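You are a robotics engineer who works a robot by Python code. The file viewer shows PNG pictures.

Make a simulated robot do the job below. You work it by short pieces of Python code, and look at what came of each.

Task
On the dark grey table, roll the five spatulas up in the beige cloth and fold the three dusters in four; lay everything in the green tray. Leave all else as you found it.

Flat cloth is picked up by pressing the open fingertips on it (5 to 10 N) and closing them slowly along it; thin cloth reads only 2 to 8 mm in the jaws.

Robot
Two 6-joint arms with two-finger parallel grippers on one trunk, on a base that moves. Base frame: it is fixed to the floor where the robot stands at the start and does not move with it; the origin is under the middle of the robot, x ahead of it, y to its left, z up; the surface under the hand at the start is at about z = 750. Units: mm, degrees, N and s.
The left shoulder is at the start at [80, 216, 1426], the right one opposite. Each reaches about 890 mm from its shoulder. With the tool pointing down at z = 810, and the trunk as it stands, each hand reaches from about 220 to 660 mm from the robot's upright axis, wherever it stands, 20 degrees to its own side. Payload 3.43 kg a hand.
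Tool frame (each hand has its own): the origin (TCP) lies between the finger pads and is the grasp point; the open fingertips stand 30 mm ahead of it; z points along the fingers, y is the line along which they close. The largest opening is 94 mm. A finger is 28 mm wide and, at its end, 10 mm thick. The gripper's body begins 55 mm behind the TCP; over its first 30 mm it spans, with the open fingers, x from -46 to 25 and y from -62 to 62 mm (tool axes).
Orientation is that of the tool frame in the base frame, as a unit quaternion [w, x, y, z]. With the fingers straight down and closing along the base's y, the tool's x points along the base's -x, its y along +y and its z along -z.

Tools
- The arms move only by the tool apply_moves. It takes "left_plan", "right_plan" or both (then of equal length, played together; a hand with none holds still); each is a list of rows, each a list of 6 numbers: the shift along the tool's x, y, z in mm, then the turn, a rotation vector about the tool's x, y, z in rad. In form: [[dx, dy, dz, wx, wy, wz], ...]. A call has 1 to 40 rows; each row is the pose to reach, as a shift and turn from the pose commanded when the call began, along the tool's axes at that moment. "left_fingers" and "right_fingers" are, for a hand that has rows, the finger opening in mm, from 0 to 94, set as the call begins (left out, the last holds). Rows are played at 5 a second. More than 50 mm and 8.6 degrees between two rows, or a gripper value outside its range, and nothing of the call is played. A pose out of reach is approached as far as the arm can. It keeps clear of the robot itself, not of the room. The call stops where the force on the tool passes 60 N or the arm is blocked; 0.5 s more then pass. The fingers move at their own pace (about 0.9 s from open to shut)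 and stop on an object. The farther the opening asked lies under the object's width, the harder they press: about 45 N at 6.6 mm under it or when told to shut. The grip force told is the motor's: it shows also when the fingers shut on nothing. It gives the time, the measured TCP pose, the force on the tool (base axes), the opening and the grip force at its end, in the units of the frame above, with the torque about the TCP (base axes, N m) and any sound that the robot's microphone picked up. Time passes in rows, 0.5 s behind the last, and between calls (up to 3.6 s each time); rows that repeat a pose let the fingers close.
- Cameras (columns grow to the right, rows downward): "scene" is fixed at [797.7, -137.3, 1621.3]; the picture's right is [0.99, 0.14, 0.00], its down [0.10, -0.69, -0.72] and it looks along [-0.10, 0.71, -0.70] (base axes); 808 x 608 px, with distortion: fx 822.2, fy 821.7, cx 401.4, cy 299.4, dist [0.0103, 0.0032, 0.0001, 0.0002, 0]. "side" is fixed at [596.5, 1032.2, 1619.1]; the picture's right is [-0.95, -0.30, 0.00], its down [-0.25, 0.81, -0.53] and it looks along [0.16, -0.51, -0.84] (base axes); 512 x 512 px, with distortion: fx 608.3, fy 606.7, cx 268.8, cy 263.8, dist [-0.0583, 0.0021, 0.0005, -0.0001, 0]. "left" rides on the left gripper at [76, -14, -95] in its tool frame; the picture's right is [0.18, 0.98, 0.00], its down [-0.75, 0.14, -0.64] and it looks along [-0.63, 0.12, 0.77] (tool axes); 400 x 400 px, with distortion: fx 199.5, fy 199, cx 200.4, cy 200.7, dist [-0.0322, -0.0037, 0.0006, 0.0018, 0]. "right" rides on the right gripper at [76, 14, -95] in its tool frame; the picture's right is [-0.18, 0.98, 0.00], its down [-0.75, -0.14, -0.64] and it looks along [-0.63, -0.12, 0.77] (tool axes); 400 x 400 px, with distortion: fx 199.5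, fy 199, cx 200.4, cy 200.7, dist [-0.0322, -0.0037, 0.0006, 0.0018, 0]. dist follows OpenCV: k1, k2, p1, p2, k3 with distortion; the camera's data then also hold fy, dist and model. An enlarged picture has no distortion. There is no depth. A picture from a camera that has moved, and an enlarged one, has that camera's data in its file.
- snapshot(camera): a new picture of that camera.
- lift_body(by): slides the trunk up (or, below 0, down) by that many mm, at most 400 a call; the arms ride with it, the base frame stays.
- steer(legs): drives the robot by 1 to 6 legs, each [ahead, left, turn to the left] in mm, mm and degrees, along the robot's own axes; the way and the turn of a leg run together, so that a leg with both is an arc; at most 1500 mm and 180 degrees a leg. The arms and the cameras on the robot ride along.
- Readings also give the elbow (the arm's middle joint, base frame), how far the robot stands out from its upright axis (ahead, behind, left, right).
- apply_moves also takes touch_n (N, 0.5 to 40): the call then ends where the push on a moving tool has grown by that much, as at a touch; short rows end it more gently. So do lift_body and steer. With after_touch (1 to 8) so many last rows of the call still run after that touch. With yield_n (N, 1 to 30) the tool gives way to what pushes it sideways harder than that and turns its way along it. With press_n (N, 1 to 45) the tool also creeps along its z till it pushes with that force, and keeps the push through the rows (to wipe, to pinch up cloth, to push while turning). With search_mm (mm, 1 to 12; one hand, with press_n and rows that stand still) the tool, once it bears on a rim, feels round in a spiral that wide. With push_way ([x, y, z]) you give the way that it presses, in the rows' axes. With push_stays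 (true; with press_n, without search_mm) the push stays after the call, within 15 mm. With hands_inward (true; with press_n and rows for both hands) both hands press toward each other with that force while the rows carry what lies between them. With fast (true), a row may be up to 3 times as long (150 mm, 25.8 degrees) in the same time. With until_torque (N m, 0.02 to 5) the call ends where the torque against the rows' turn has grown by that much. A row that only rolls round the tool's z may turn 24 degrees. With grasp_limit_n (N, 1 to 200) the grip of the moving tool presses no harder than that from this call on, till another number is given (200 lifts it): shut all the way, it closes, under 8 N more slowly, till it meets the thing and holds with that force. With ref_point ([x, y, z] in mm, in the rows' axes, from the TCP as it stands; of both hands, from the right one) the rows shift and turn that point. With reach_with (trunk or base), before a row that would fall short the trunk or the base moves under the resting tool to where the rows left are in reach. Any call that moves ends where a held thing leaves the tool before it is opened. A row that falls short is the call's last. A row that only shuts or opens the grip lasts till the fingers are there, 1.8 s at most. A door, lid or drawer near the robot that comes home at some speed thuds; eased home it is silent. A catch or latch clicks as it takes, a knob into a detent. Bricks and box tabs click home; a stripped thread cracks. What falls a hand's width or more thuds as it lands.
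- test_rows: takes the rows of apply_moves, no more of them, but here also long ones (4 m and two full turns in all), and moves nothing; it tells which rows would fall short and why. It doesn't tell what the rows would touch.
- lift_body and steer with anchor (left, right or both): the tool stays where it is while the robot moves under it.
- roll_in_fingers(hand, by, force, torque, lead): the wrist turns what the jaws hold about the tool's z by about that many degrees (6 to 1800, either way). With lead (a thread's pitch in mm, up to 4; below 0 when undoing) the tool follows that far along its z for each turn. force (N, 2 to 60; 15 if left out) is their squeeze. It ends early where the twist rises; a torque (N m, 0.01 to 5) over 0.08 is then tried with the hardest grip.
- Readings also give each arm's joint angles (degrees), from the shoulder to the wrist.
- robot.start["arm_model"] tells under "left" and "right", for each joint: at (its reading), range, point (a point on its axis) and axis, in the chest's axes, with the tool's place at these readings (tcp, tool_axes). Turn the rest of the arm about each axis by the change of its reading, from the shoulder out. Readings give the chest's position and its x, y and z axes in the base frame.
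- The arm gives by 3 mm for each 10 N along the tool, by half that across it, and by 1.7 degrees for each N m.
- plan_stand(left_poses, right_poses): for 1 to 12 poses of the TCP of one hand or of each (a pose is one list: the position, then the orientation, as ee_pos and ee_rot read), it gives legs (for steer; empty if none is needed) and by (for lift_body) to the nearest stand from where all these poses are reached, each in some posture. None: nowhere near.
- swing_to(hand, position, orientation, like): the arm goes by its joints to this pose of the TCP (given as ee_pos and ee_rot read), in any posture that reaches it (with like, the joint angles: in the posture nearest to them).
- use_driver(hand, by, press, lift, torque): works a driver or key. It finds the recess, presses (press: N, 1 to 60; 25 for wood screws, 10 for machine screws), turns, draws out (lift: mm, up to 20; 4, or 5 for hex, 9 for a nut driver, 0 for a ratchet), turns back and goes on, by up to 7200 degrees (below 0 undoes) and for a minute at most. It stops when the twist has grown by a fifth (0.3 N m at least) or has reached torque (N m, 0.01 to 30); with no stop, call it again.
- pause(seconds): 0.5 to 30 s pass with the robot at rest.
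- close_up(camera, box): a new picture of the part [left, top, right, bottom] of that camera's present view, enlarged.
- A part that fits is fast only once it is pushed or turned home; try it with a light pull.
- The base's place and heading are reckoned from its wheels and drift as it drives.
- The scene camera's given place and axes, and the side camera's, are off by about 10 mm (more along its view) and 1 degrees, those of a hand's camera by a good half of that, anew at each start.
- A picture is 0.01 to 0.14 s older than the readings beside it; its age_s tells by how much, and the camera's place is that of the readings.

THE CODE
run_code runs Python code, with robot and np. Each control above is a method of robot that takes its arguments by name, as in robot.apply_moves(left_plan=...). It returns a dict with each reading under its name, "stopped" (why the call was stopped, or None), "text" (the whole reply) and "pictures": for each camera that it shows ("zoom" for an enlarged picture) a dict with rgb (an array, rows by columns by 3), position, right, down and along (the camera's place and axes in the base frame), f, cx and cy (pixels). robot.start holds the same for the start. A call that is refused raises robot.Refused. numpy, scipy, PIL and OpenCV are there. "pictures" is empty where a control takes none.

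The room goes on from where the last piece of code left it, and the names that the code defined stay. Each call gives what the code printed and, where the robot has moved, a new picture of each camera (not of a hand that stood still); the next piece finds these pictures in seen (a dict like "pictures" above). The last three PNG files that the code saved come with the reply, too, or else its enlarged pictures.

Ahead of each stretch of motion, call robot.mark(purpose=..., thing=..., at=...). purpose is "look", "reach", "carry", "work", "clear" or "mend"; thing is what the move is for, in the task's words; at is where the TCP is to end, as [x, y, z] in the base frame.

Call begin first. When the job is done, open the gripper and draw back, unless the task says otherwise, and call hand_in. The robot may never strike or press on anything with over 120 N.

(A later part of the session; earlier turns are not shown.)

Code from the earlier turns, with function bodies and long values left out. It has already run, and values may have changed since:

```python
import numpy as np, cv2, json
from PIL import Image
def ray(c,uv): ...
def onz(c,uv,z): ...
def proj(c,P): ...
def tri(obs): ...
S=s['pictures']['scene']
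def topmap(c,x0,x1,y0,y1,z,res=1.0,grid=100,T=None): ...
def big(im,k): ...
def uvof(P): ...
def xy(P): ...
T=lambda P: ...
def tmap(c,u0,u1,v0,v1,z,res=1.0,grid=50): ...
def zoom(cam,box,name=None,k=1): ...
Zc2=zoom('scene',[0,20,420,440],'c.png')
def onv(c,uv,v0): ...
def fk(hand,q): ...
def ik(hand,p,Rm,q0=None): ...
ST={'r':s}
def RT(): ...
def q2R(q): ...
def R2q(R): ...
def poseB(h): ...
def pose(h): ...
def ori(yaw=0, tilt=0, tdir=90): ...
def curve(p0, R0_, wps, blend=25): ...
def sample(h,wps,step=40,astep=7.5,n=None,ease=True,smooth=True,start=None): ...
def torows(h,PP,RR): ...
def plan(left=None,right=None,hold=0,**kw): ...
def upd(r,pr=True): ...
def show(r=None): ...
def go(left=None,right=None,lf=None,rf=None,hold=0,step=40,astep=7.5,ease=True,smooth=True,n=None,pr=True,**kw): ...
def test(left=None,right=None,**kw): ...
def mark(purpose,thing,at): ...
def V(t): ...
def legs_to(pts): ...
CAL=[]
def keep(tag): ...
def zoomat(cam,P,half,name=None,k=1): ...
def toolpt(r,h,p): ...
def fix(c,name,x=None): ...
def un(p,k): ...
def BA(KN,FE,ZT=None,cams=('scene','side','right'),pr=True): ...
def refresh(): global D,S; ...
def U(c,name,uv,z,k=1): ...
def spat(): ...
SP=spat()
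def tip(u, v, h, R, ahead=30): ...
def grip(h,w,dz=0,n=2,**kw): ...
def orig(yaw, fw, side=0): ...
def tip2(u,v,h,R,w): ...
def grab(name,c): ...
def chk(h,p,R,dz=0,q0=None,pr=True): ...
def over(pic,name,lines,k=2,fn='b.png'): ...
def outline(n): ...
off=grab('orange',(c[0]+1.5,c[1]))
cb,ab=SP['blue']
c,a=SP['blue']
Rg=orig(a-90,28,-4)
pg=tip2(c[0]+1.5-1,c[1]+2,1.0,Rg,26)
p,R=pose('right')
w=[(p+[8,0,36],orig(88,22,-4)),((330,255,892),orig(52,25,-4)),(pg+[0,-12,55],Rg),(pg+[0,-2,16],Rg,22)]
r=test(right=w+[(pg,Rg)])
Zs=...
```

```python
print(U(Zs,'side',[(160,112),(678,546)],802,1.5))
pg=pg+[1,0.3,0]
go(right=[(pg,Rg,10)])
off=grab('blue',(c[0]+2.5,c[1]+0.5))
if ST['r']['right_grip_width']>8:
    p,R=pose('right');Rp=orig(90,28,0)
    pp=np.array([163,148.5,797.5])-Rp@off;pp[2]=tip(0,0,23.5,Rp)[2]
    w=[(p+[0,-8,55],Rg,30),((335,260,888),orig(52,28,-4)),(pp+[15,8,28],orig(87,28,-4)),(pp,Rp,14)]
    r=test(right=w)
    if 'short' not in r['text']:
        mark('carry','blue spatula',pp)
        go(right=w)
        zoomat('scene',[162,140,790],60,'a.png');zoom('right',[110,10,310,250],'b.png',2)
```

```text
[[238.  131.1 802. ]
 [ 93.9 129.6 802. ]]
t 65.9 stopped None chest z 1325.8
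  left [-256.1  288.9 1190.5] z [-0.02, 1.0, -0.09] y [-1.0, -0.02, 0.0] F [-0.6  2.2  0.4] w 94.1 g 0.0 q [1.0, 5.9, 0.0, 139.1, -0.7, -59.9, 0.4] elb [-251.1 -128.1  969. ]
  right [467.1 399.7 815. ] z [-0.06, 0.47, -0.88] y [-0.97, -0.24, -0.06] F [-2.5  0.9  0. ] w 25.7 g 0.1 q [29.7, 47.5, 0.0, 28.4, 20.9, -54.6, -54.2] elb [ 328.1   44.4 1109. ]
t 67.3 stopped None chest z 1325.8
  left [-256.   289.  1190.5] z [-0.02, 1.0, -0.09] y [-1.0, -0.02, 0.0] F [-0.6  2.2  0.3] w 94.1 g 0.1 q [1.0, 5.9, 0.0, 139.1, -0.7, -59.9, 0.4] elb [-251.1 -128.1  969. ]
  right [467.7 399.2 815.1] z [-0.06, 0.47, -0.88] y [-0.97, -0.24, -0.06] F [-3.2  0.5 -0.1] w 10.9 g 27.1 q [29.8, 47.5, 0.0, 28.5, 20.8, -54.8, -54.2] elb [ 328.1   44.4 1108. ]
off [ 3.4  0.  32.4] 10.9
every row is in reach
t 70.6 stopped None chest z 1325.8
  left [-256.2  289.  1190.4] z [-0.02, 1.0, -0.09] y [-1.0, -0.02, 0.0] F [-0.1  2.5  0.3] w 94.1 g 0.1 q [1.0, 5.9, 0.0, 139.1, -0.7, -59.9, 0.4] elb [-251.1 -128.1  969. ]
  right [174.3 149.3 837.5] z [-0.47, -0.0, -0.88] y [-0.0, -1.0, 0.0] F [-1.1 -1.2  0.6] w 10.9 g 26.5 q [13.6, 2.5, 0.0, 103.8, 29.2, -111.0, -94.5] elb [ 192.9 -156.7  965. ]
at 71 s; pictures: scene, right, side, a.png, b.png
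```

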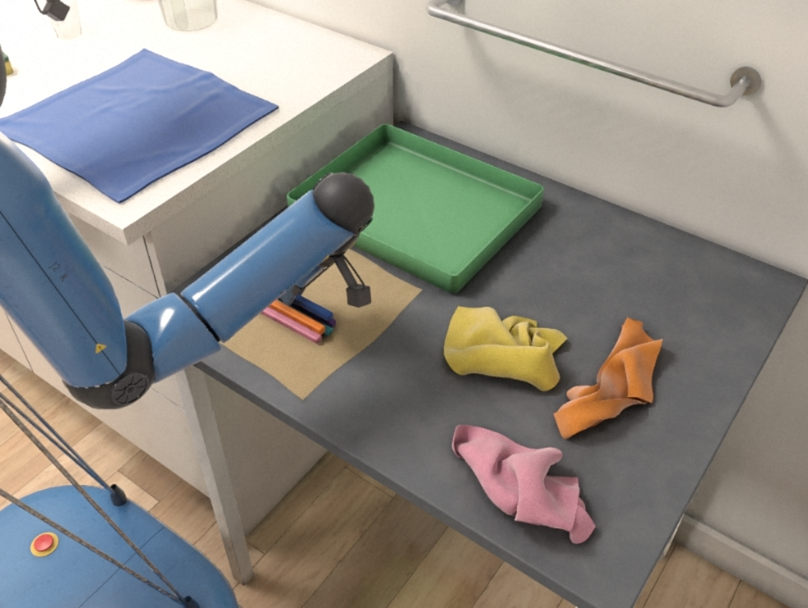

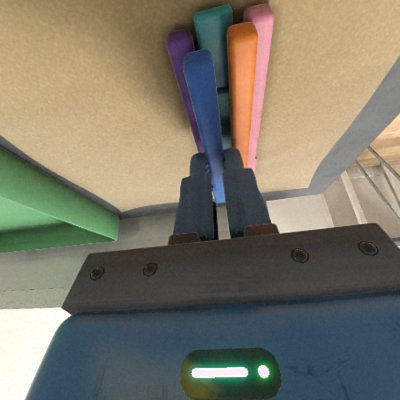

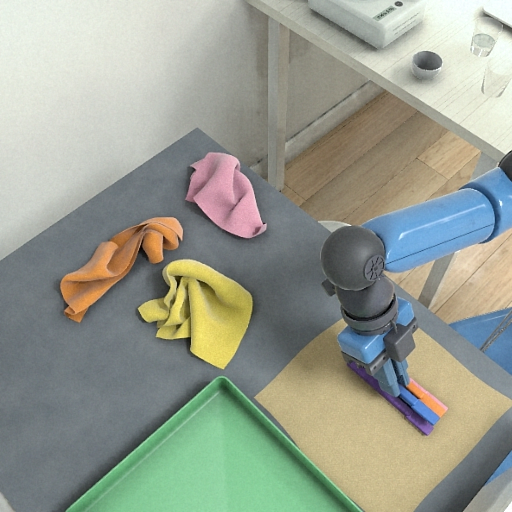

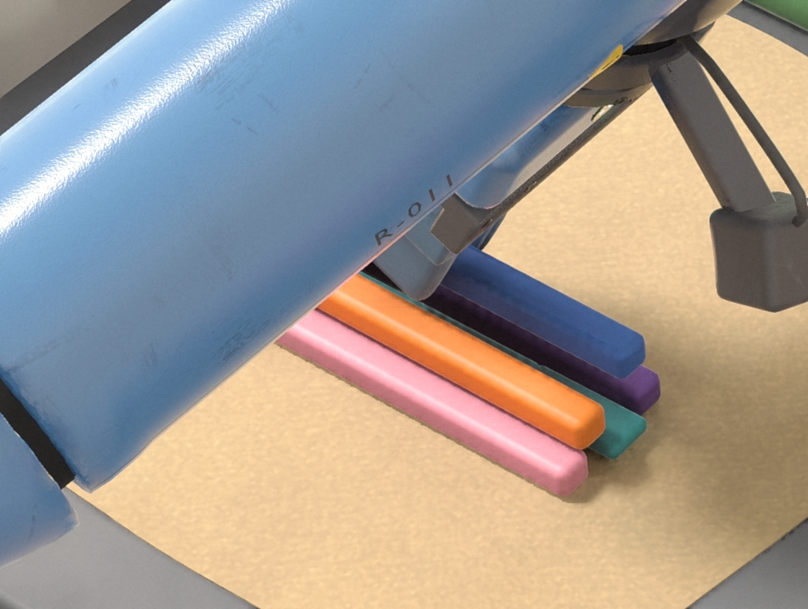

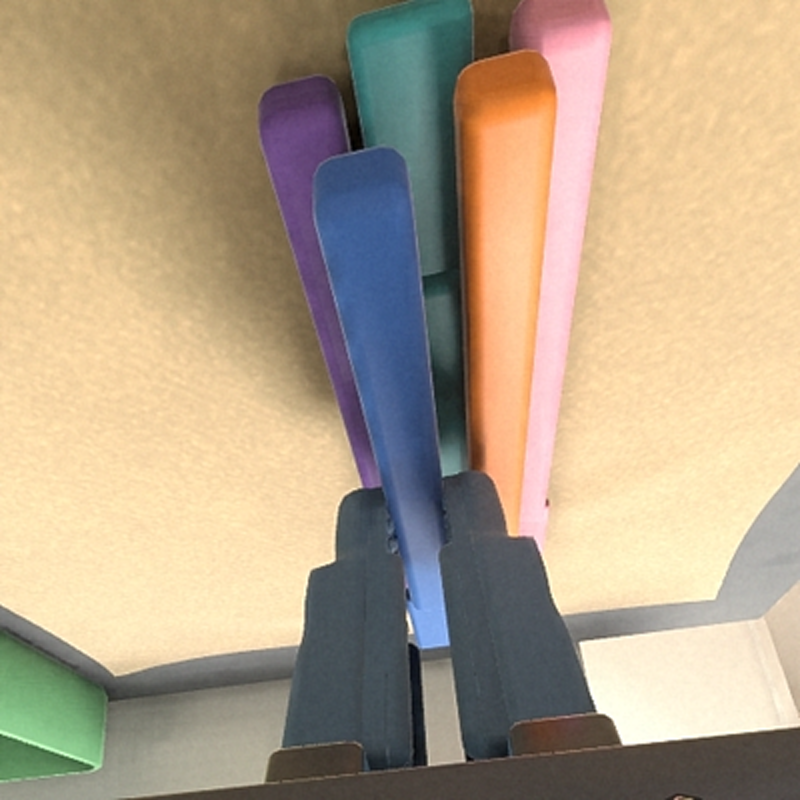

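```python
print('counter',U(Zc2,'scene',[(212,292),(400,170),(586,46)],912), onv(fix(Zc2,'scene'),[(586,46)],645), onv(S,[(746,82)],645),onv(S,[(722,100),(435,9)],580))
def gpts(h,p,R):
    sy=14 if h=='right' else -14
    L=[(0,0,25,8),(0,30,0,15),(0,-30,0,15),(0,45,-70,27),(0,-45,-70,27),(-30,0,-75,22),(0,0,-120,40),(84,sy*0.6,-102,22),(55,sy*.3,-110,14),(0,0,-205,48)]
    L=np.array(L,float);return p+L[:,:3]@R.T,L[:,3]
def boxd(P,lo,hi): return np.linalg.norm(np.maximum(np.maximum(lo-P,P-hi),0),axis=1)
BOX={'counter':([-900,30,0],[-18,650,915]),'wall':([-900,645,0],[1100,700,2000]),'bar':([95,568,1040],[585,645,1068]),'whitetab':([300,-1200,0],[1100,-380,790]),'jar':([-340,470,900],[-170,620,1100])}
def clear(left=None,right=None,dz=0,**kw):
    W={h:w for h,w in (('left',left),('right',right)) if w is not None}
    N=max(len(sample(h,w,**kw)[0]) for h,w in W.items());res={};SPH={}
    for h in ('left','right'):
        PP,RR=sample(h,W[h],n=N,**kw) if h in W else ([pose(h)[0]]*N,[pose(h)[1]]*N)
        q=None;SPH[h]=[]
        for i,(p,R) in enumerate(zip(PP,RR)):
            if h in W or i==0: q,e,pts=chk(h,p,R,dz,q,pr=False)
            G,rad=gpts(h,p,R)
            A=np.array([pts[3]+(pts[5]-pts[3])*t for t in np.linspace(0,1,7)]+[pts[1]+(pts[3]-pts[1])*t for t in (.5,.75)])
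            G=np.r_[G,A];rad=np.r_[rad,[58]+[46]*6+[70,65]];SPH[h].append((G,rad))
            if h in W:
                res[h+' ik']=max(res.get(h+' ik',0),round(e,1));res[h+' j6']=min(res.get(h+' j6',0),round(q[5]));res[h+' j7']=max(res.get(h+' j7',0),round(abs(q[6])))
                for k,(lo,hi) in BOX.items():
                    dd=int((boxd(G,np.array(lo),np.array(hi))-rad).min())
                    if dd<60: res[h+' '+k]=min(res.get(h+' '+k,999),dd)
                res[h+' table']=min(res.get(h+' table',999),int((boxd(G[3:],np.array([0,0,0]),np.array([750,645,780]))-rad[3:]).min()))
    res['arms']=int(min((np.linalg.norm(a[:,None]-b[None],axis=2)-ra[:,None]-rb[None]).min() for (a,ra),(b,rb) in zip(SPH['left'],SPH['right'])))
    print(res);return res
Ze=robot.close_up(camera='side',box=[350,260,512,422])['pictures']['zoom']
Image.fromarray(tmap(fix(Ze,'side'),0,320,0,120,781,0.35,20)).save('a.png')
Rv=ori(90,0)
wl=[((-110,270,1100),ori(0,58,70)),((50,170,975),ori(45,30,50)),((75,75,880),ori(85,8,40)),((75,57,822),Rv,25)]
wr=[((185,149,880),orig(90,28,-5)),((245,75,868),ori(90,8,90)),((250,52,822),Rv,25)]
clear(wl,wr);test(wl,wr);
```

```text
counter [[-23.   57.6 912. ]
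 [-19.8 313.7 912. ]
 [-20.6 650.4 912. ]] [[-16.6 645.  915.5]] [[ 575.6  645.  1052.3]] [[ 566.1  580.  1052.8]
 [ 112.3  580.  1053.6]]
{'left ik': 0, 'left j6': -108, 'left j7': 142, 'left table': 84, 'left counter': 38, 'right ik': 0, 'right j6': -114, 'right j7': 105, 'right table': 85, 'arms': 24}
every row is in reach
at 71 s; pictures: scene, side, a.png
```

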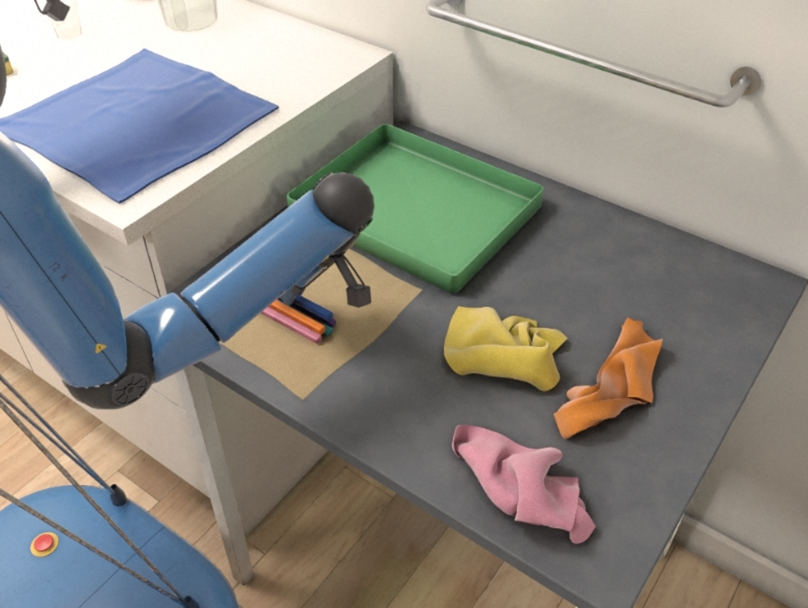

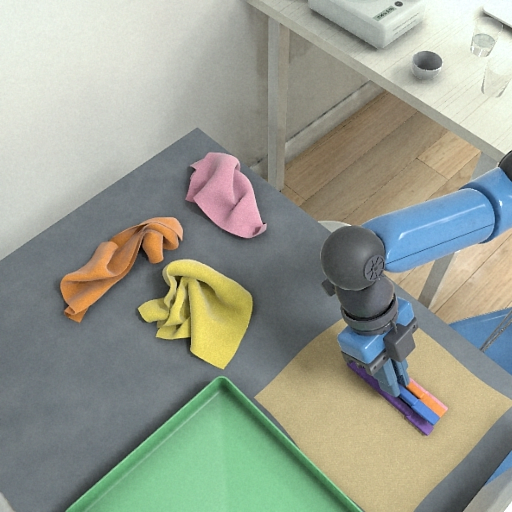

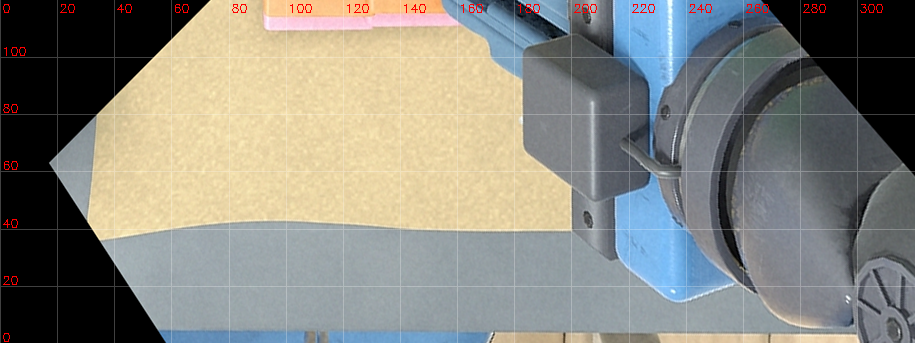

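```python
mark('clear','blue spatula',pose('right')[0])
grip('right',26,n=2)
wl[-1]=((75,60,818),Rv,25);wr[-1]=((250,54,818),Rv,25)
mark('reach','beige cloth',[250,54,811])
go(wl,wr,lf=26)
d=keep('edge')
zoomat('scene',[162,100,790],85,'a.png');zoom('right',[110,30,310,230],'b.png',2);zoom('left',[100,30,300,230],'c.png',2)
```

```text
t 71.6 stopped None chest z 1325.8
  left [-256.2  288.9 1190.5] z [-0.02, 1.0, -0.09] y [-1.0, -0.02, 0.0] F [-0.1  2.6  0.3] w 94.1 g 0.0 q [1.0, 5.9, 0.0, 139.1, -0.7, -59.9, 0.4] elb [-251.1 -128.1  969. ]
  right [174.5 149.4 837.4] z [-0.47, 0.0, -0.88] y [-0.0, -1.0, 0.0] F [-1.1 -0.9  0.2] w 25.7 g 0.0 q [13.6, 2.5, 0.0, 103.7, 29.2, -111.0, -94.5] elb [ 192.9 -156.7  965. ]
t 76.7 stopped None chest z 1325.8
  left [ 74.5  59.7 817.6] z [-0.0, 0.0, -1.0] y [-0.0, -1.0, -0.0] F [1.7 1.5 0.1] w 26.4 g 0.0 q [-50.6, 10.4, 0.0, 94.7, -0.2, -105.1, 141.0] elb [-171.8 -138.9  976. ]
  right [250.1  54.4 818.5] z [-0.0, 0.0, -1.0] y [0.0, -1.0, -0.0] F [-2.1  0.5  0. ] w 25.7 g 0.1 q [14.3, -12.7, 0.0, 120.1, 0.1, -107.3, -105.1] elb [ 168.7 -249.   964. ]
at 77 s; pictures: scene, right, left, side, a.png, b.png, c.png
```

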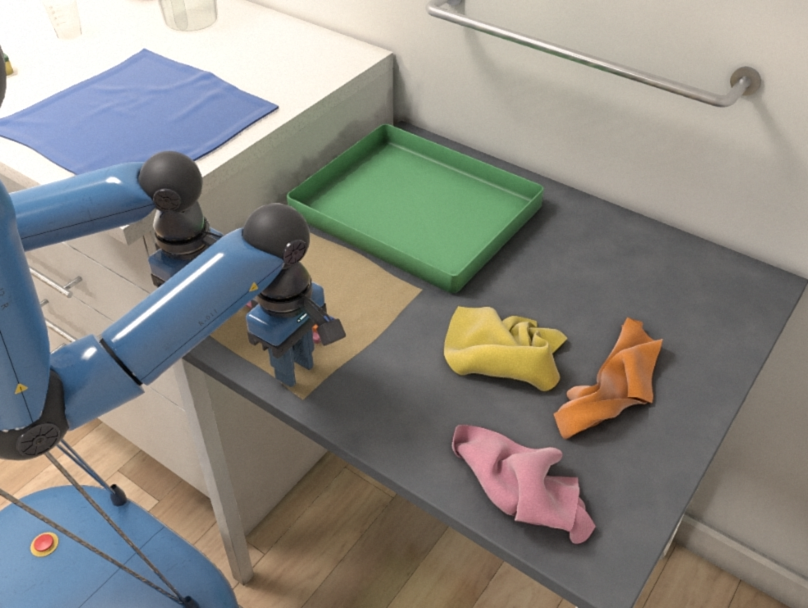

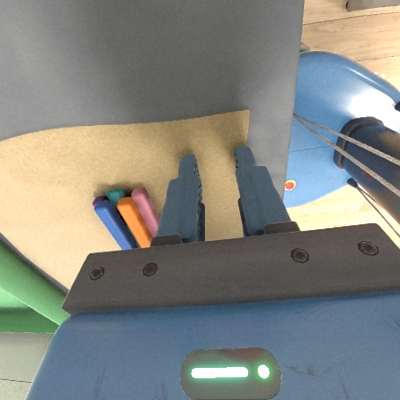

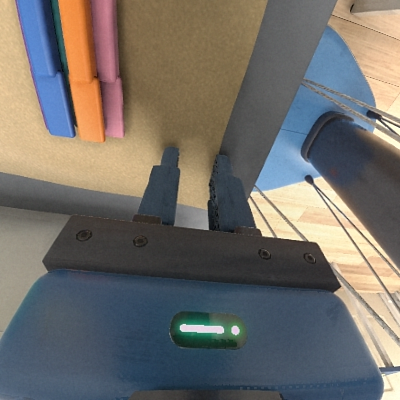

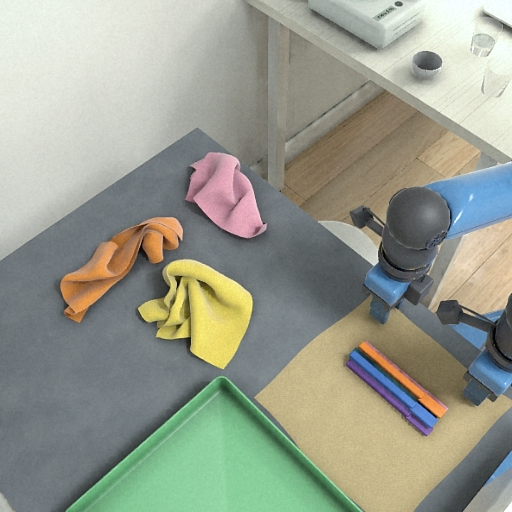

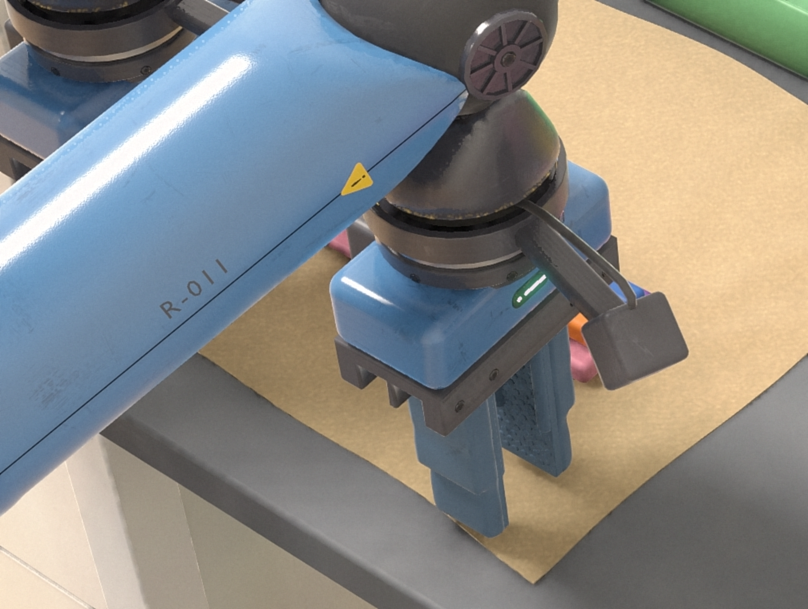

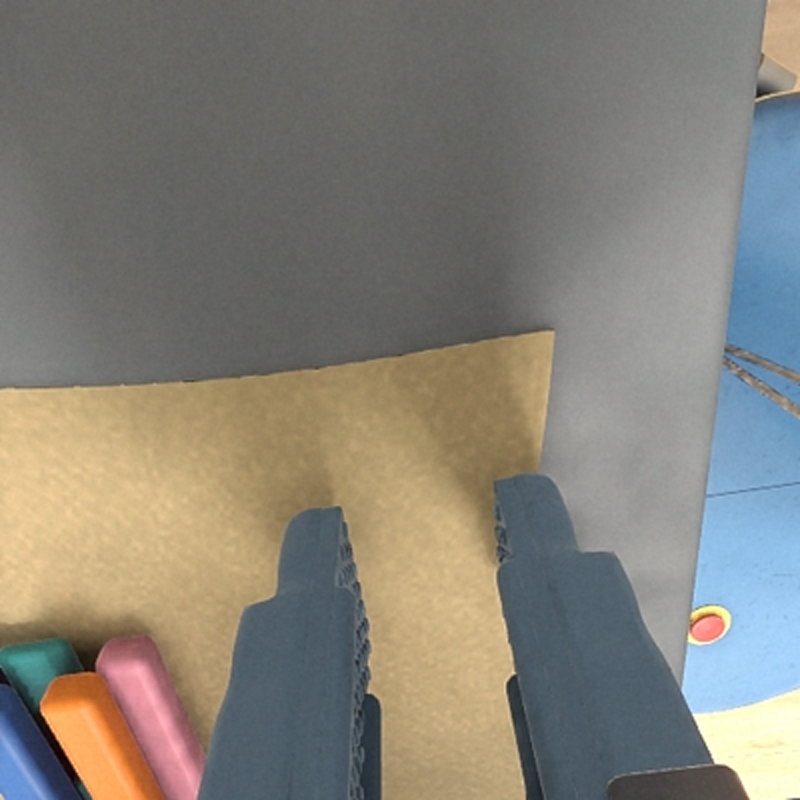

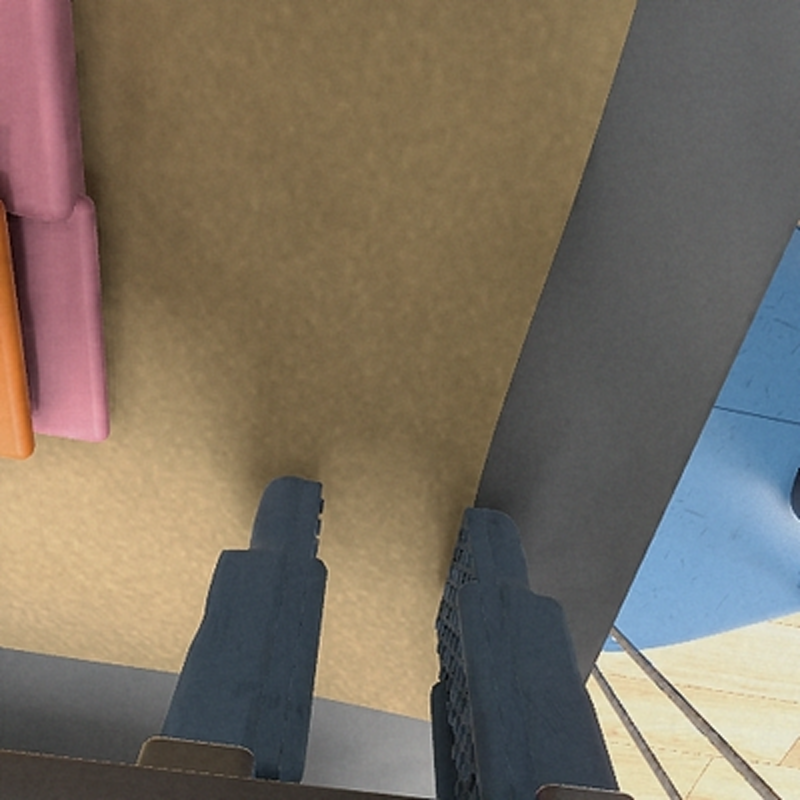

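```python
CAL[-1]['zl']=zoom('left',[100,30,300,230])
mark('work','beige cloth (pinch the front hem)',[250,54,811])
go([((75,63,812.5),Rv)],[((250,54,812.5),Rv)],n=1,hold=3,press_n=7)
def still(hands,n,**kw):
    a={h+'_plan':[[0.]*6]*n for h in hands}
    return upd(robot.apply_moves(**a,**kw))
still(('left','right'),6,left_fingers=0,right_fingers=0,press_n=7,grasp_limit_n=20)
def look3(P=(162,100,790),half=85,cam='side'):
    zoomat(cam,P,half,'a.png',1.5 if cam=='side' else 1);zoom('right',[110,30,310,230],'b.png',2);zoom('left',[100,30,300,230],'c.png',2)
look3(half=110)
```

```text
t 77.6 stopped None chest z 1325.9
  left [ 75.6  63.4 811.3] z [0.0, -0.0, -1.0] y [0.0, -1.0, 0.0] F [-0.3 -0.6  7.9] w 26.4 g 0.0 q [-50.0, 10.8, 0.0, 92.8, 0.3, -103.7, 141.1] elb [-170.2 -135.7  977. ]
  right [249.6  53.5 811.2] z [0.0, -0.0, -1.0] y [0.0, -1.0, 0.0] F [-0.7  1.9  9.1] w 25.7 g 0.2 q [14.0, -12.8, 0.0, 118.8, -0.3, -106.0, -104.9] elb [ 168.4 -250.5  965. ]
t 80.4 stopped None chest z 1325.8
  left [ 75.7  63.5 811.3] z [0.01, -0.0, -1.0] y [0.0, -1.0, 0.0] F [1.9 0.9 6.8] w 2.0 g 25.1 q [-50.0, 10.7, 0.0, 93.1, 0.2, -103.5, 141.1] elb [-170.6 -137.   977. ]
  right [249.6  53.3 811.2] z [-0.0, -0.0, -1.0] y [0.0, -1.0, 0.0] F [-2.8  0.9  6.6] w 2.0 g 18.3 q [14.2, -12.8, 0.0, 118.8, 0.0, -106.2, -105.0] elb [ 168.4 -250.5  964. ]
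at 80 s; pictures: scene, right, left, side, a.png, b.png, c.png
```

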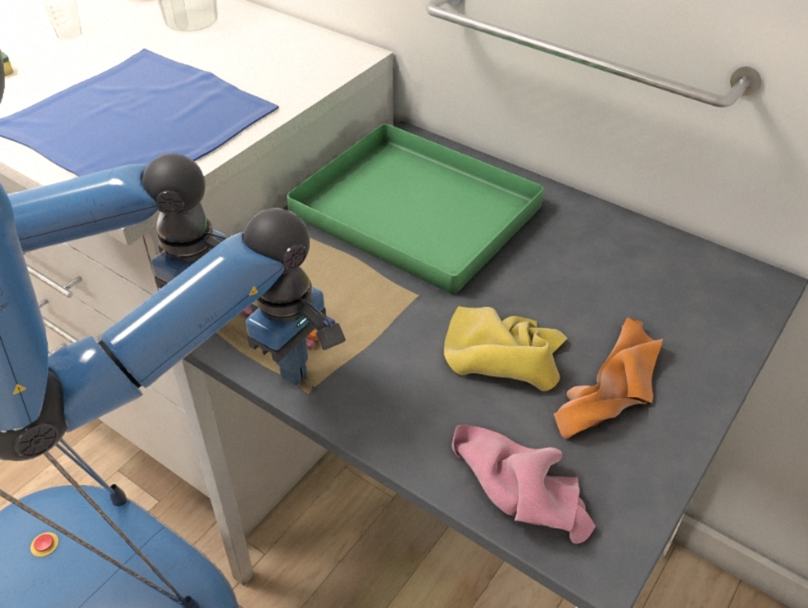

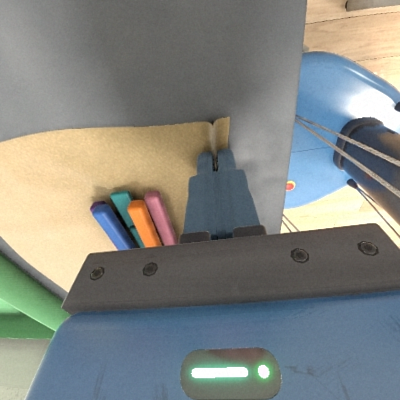

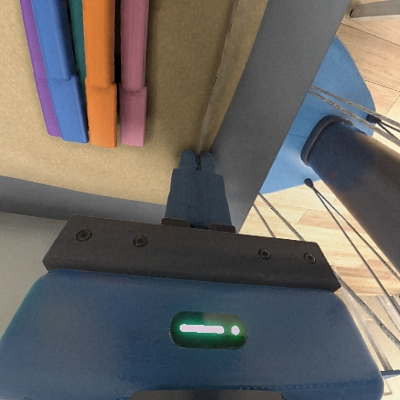

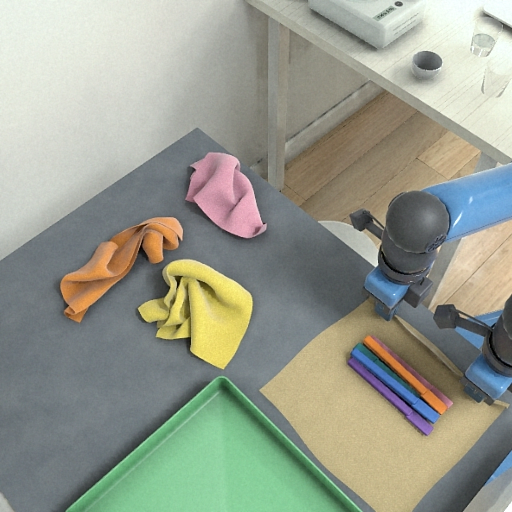

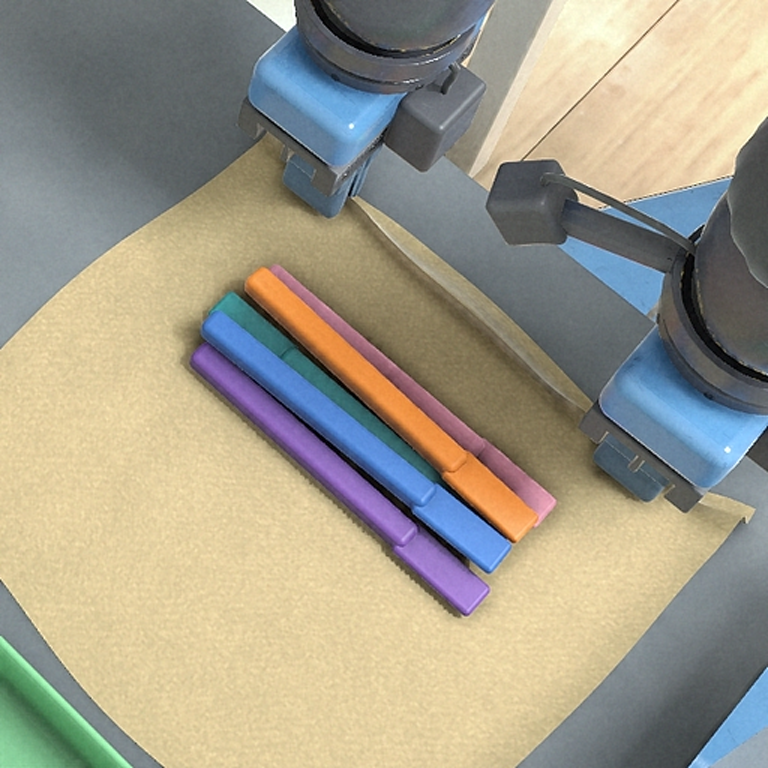

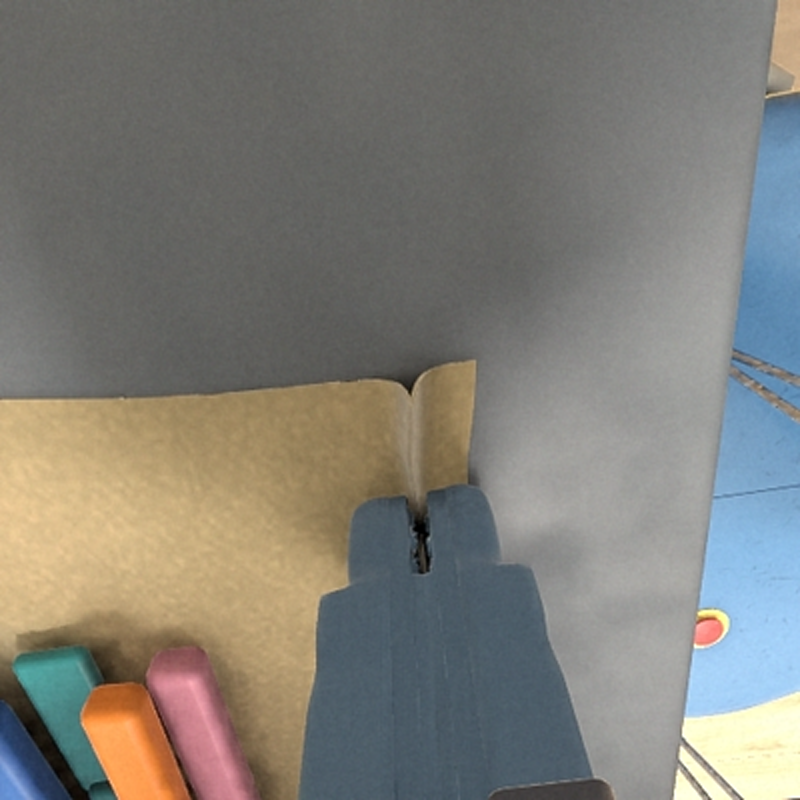

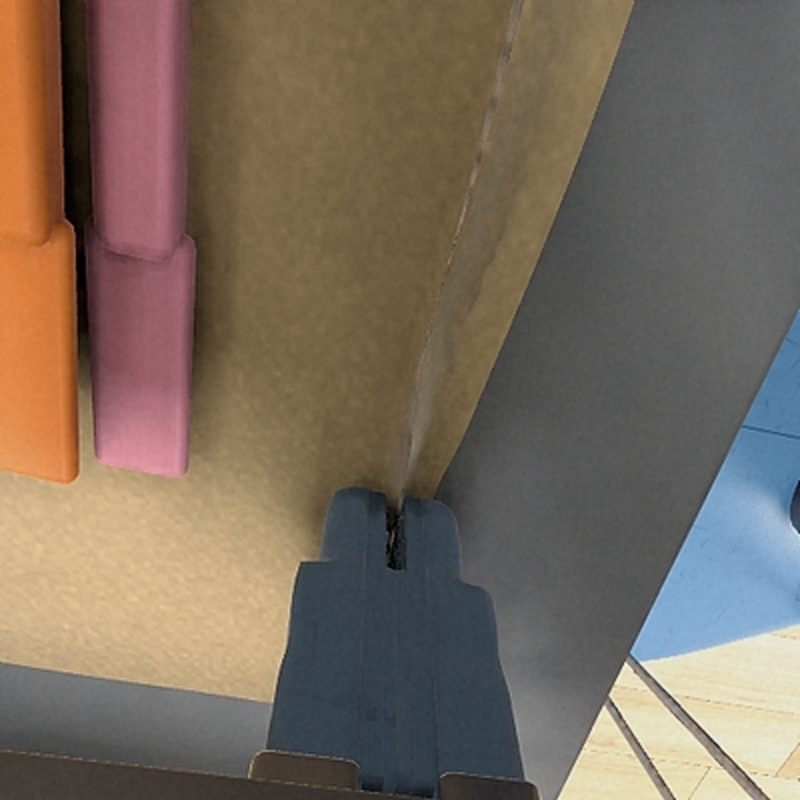

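```python
Zs=zoomat('side',[162,140,790],110)
Image.fromarray(tmap(fix(Zs,'side'),0,320,0,300,792,0.35,20)).save('a.png')
zoomat('side',[162,130,790],60,'b.png',1.5)
```

```text
at 80 s; pictures: a.png, b.png
```

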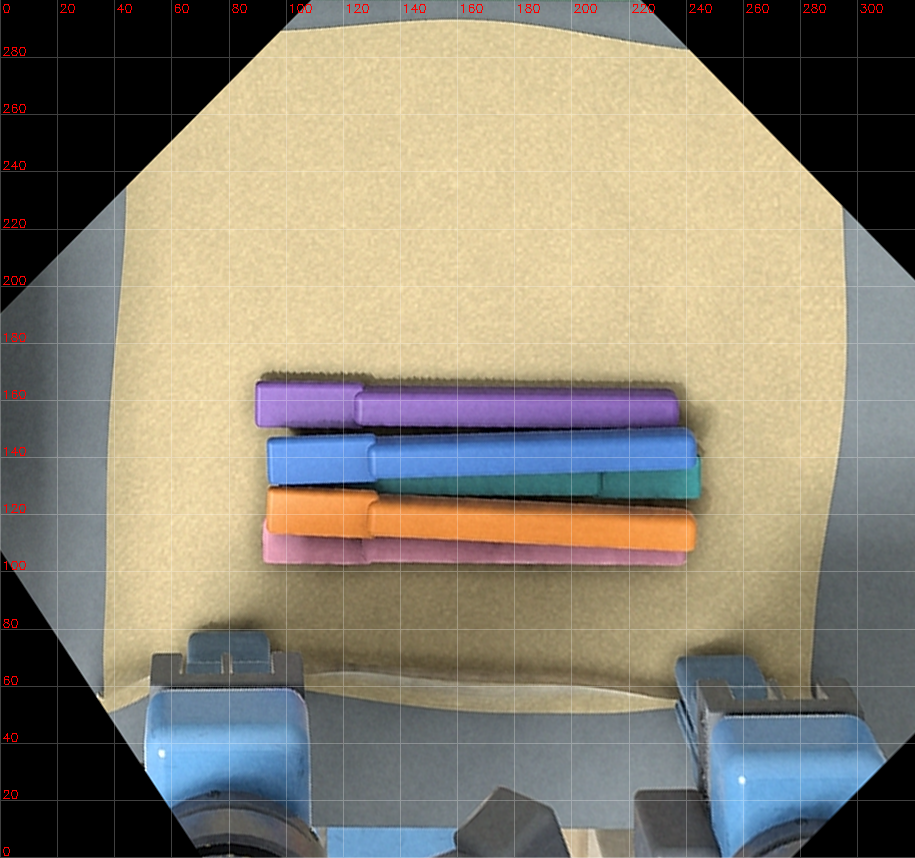

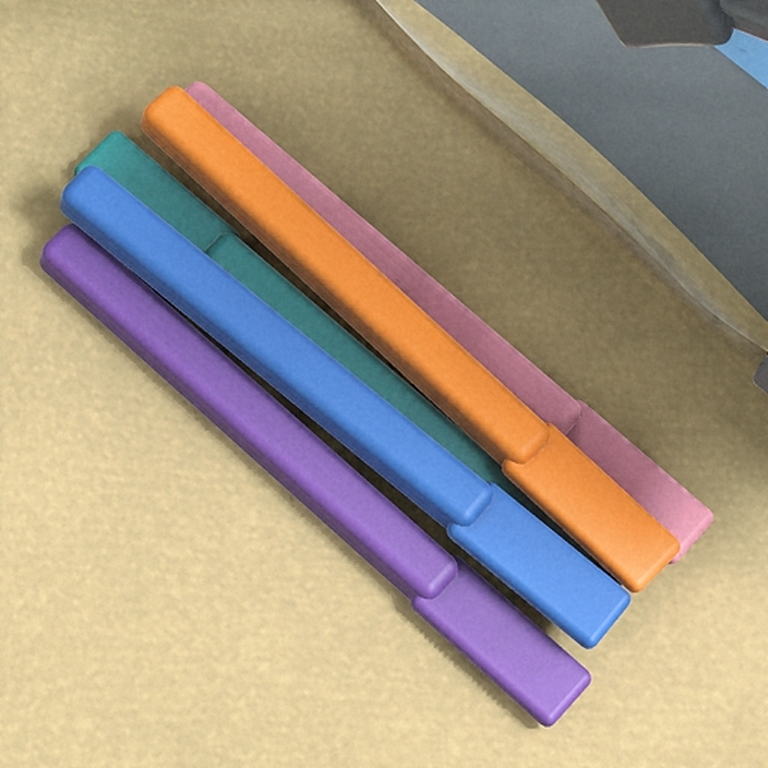

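```python
def arcw(u,pts,dv=0):
    w=[]
    for v,h,t in pts:
        R=ori(90,t,-90);w.append((tip2(u,v+dv,h,R,2),R,11))
    return w
pts=[(60,16,0),(74,35,0),(100,46,0),(128,41,2),(152,30,4)]
wl=arcw(75.5,pts,4);wl[0]=(wl[0][0]+[0,2,0],)+wl[0][1:]
wr=arcw(249.5,pts,-2)
clear(wl,wr);r=test(wl,wr)
if 'short' not in r['text']:
    mark('work','beige cloth (roll the hem over the spatulas)',wr[-1][0])
    go(wl,wr)
    look3((162,130,790),110)
```

```text
{'left ik': 0, 'left j6': -110, 'left j7': 141, 'left counter': 41, 'left table': 79, 'right ik': np.float64(0.9), 'right j6': -115, 'right j7': 105, 'right table': 79, 'arms': 23}
every row is in reach
t 83.5 stopped None chest z 1325.8
  left [ 75.6 157.5 837.5] z [-0.0, -0.07, -1.0] y [0.0, -1.0, 0.07] F [0.9 0.2 1.3] w 2.0 g 25.8 q [-40.5, 23.5, 0.0, 79.2, 2.5, -105.8, 132.0] elb [-133.3  -68.2 1008. ]
  right [250.  152.5 837.8] z [0.0, -0.07, -1.0] y [-0.01, -1.0, 0.07] F [-1.1  0.8 -0.6] w 2.0 g 18.7 q [9.8, 5.2, 0.0, 104.9, -1.0, -114.0, -100.6] elb [ 193.  -138.4  967.9]
at 83 s; pictures: scene, right, left, side, a.png, b.png, c.png
```

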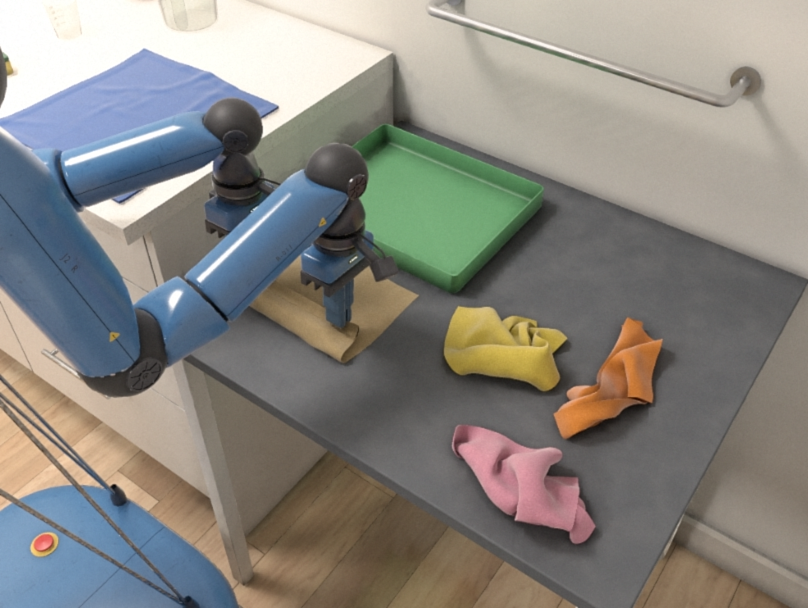

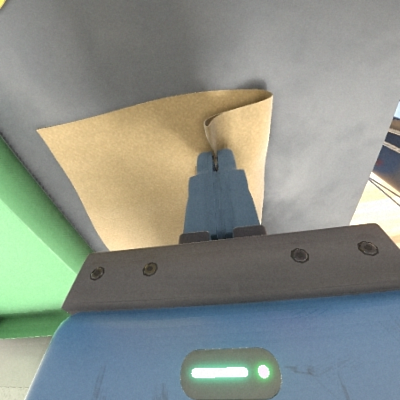

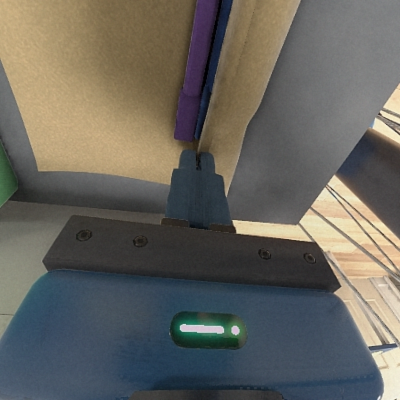

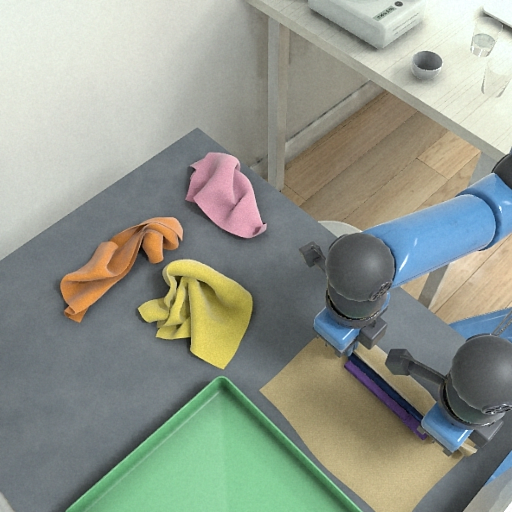

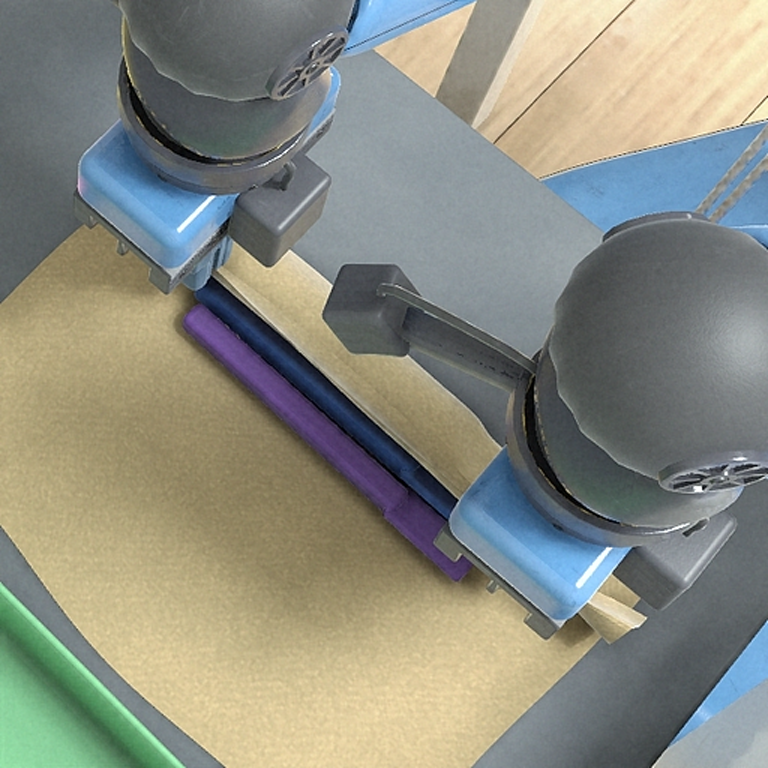

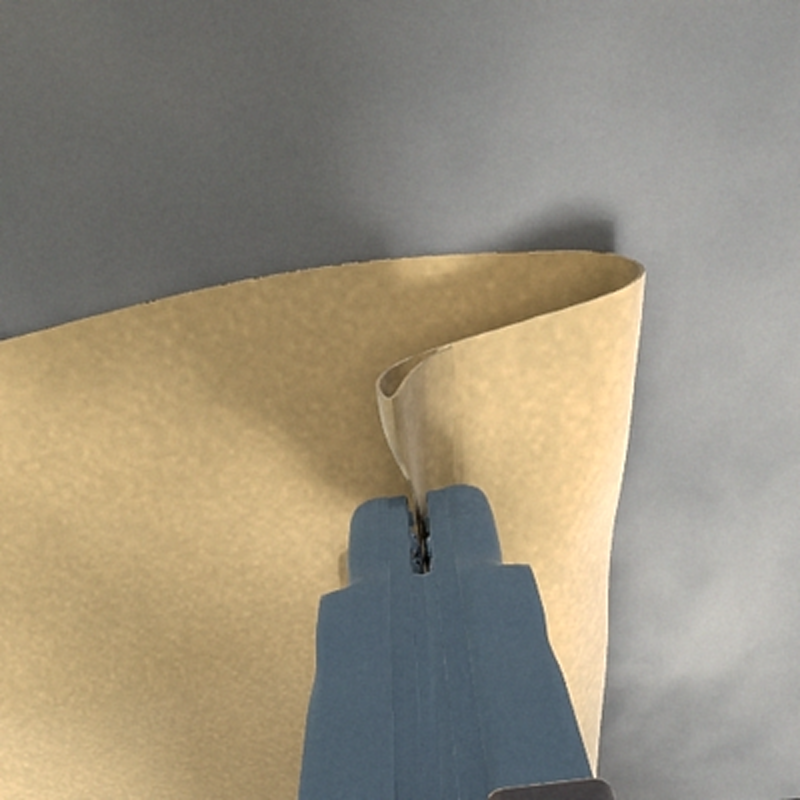

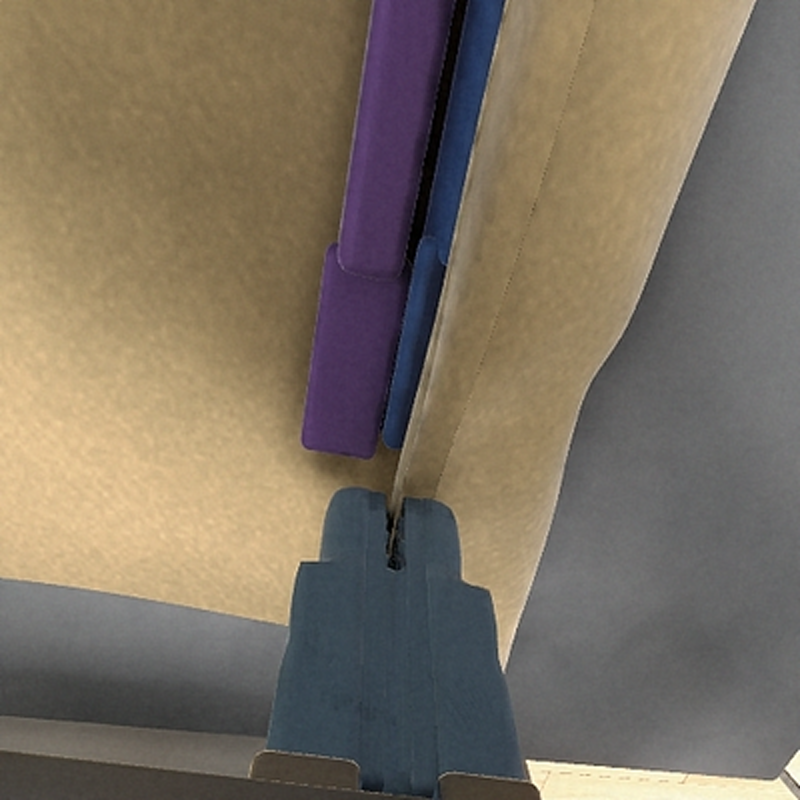

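```python
Zs=zoomat('side',[162,140,790],110);Zq=zoomat('scene',[200,150,790],75,'b.png')
Image.fromarray(tmap(fix(Zs,'side'),0,320,40,300,790,0.35,20)).save('a.png')
zl=zoom('left',[80,0,330,250],'c.png',2.2)
```

```text
at 83 s; pictures: b.png, a.png, c.png
```

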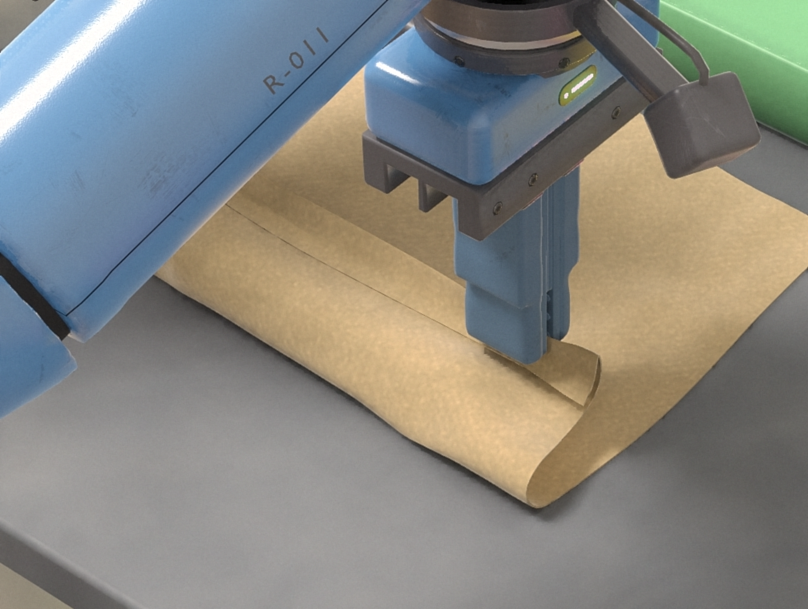

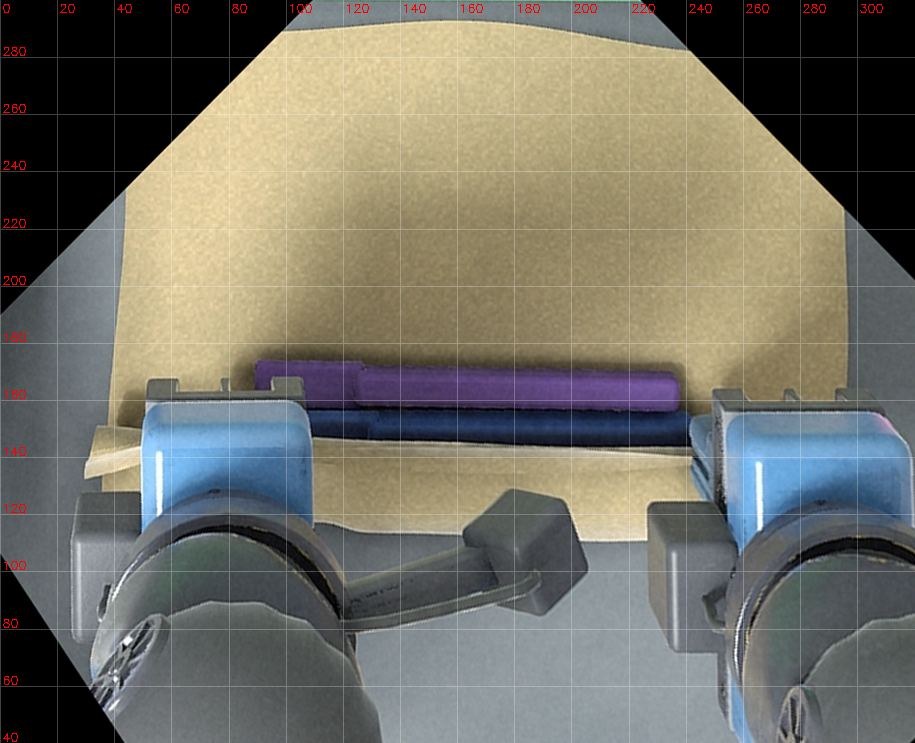

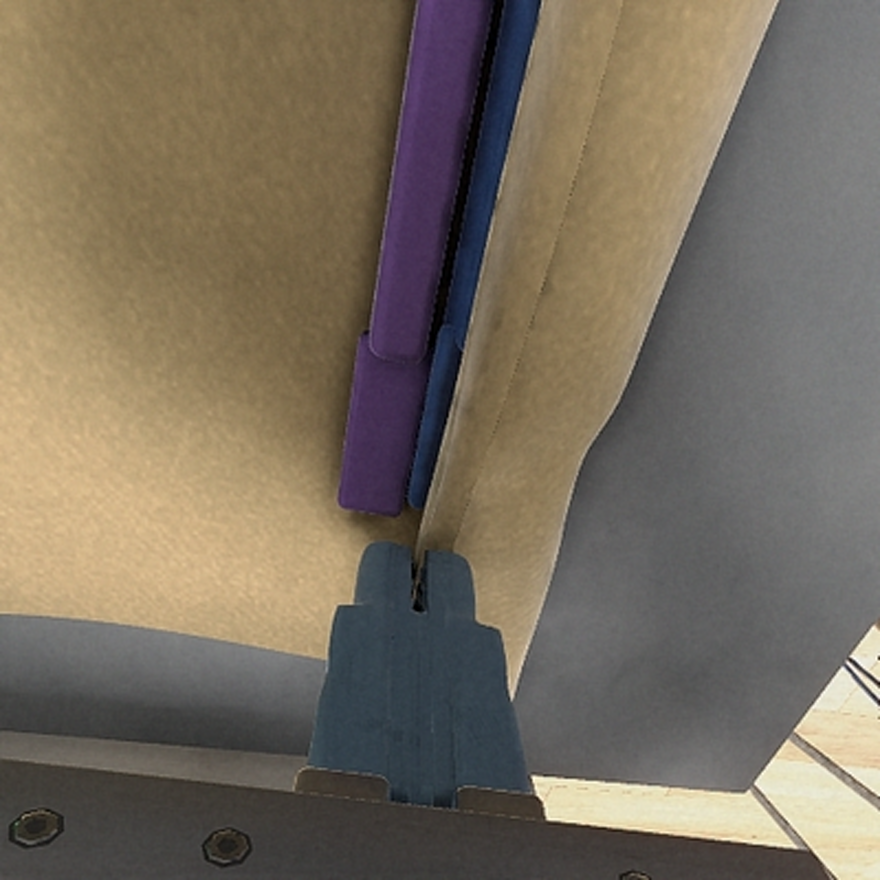

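```python
pts=[(160,22,5),(166,16,7)]
wl=arcw(75.5,pts,4);wr=arcw(249.5,pts,-1)
go(wl,wr)
mark('clear','beige cloth',[250,190,840])
still(('left','right'),2,left_fingers=26,right_fingers=26)
look3((162,140,790),110);zoomat('scene',[200,150,790],75,'a.png')
```

```text
t 84.5 stopped None chest z 1325.8
  left [ 74.9 174.3 827.4] z [-0.0, -0.13, -0.99] y [0.0, -0.99, 0.13] F [ 0.8 -0.9 -0.4] w 2.0 g 26.2 q [-38.3, 27.2, 0.0, 71.2, 4.7, -104.3, 130.0] elb [-125.3  -47.7 1021. ]
  right [249.6 168.5 826.7] z [-0.0, -0.12, -0.99] y [0.0, -0.99, 0.12] F [-3.2 -0.2  0. ] w 2.0 g 18.4 q [9.1, 8.8, 0.0, 98.1, -1.3, -113.8, -100.4] elb [ 195.6 -116.3  974. ]
t 85.5 stopped None chest z 1325.8
  left [ 74.9 174.4 827.1] z [-0.0, -0.13, -0.99] y [0.0, -0.99, 0.13] F [ 0.4 -0.8 -0.6] w 25.7 g 0.0 q [-38.3, 27.2, 0.0, 71.3, 4.6, -104.2, 130.0] elb [-126.1  -48.2 1021. ]
  right [249.6 168.5 826.4] z [-0.0, -0.12, -0.99] y [0.0, -0.99, 0.12] F [-2.9 -0.2 -0.1] w 25.7 g 0.1 q [9.1, 8.8, 0.0, 98.1, -1.3, -113.8, -100.4] elb [ 195.6 -116.3  973. ]
at 86 s; pictures: scene, right, left, side, b.png, c.png, a.png
```

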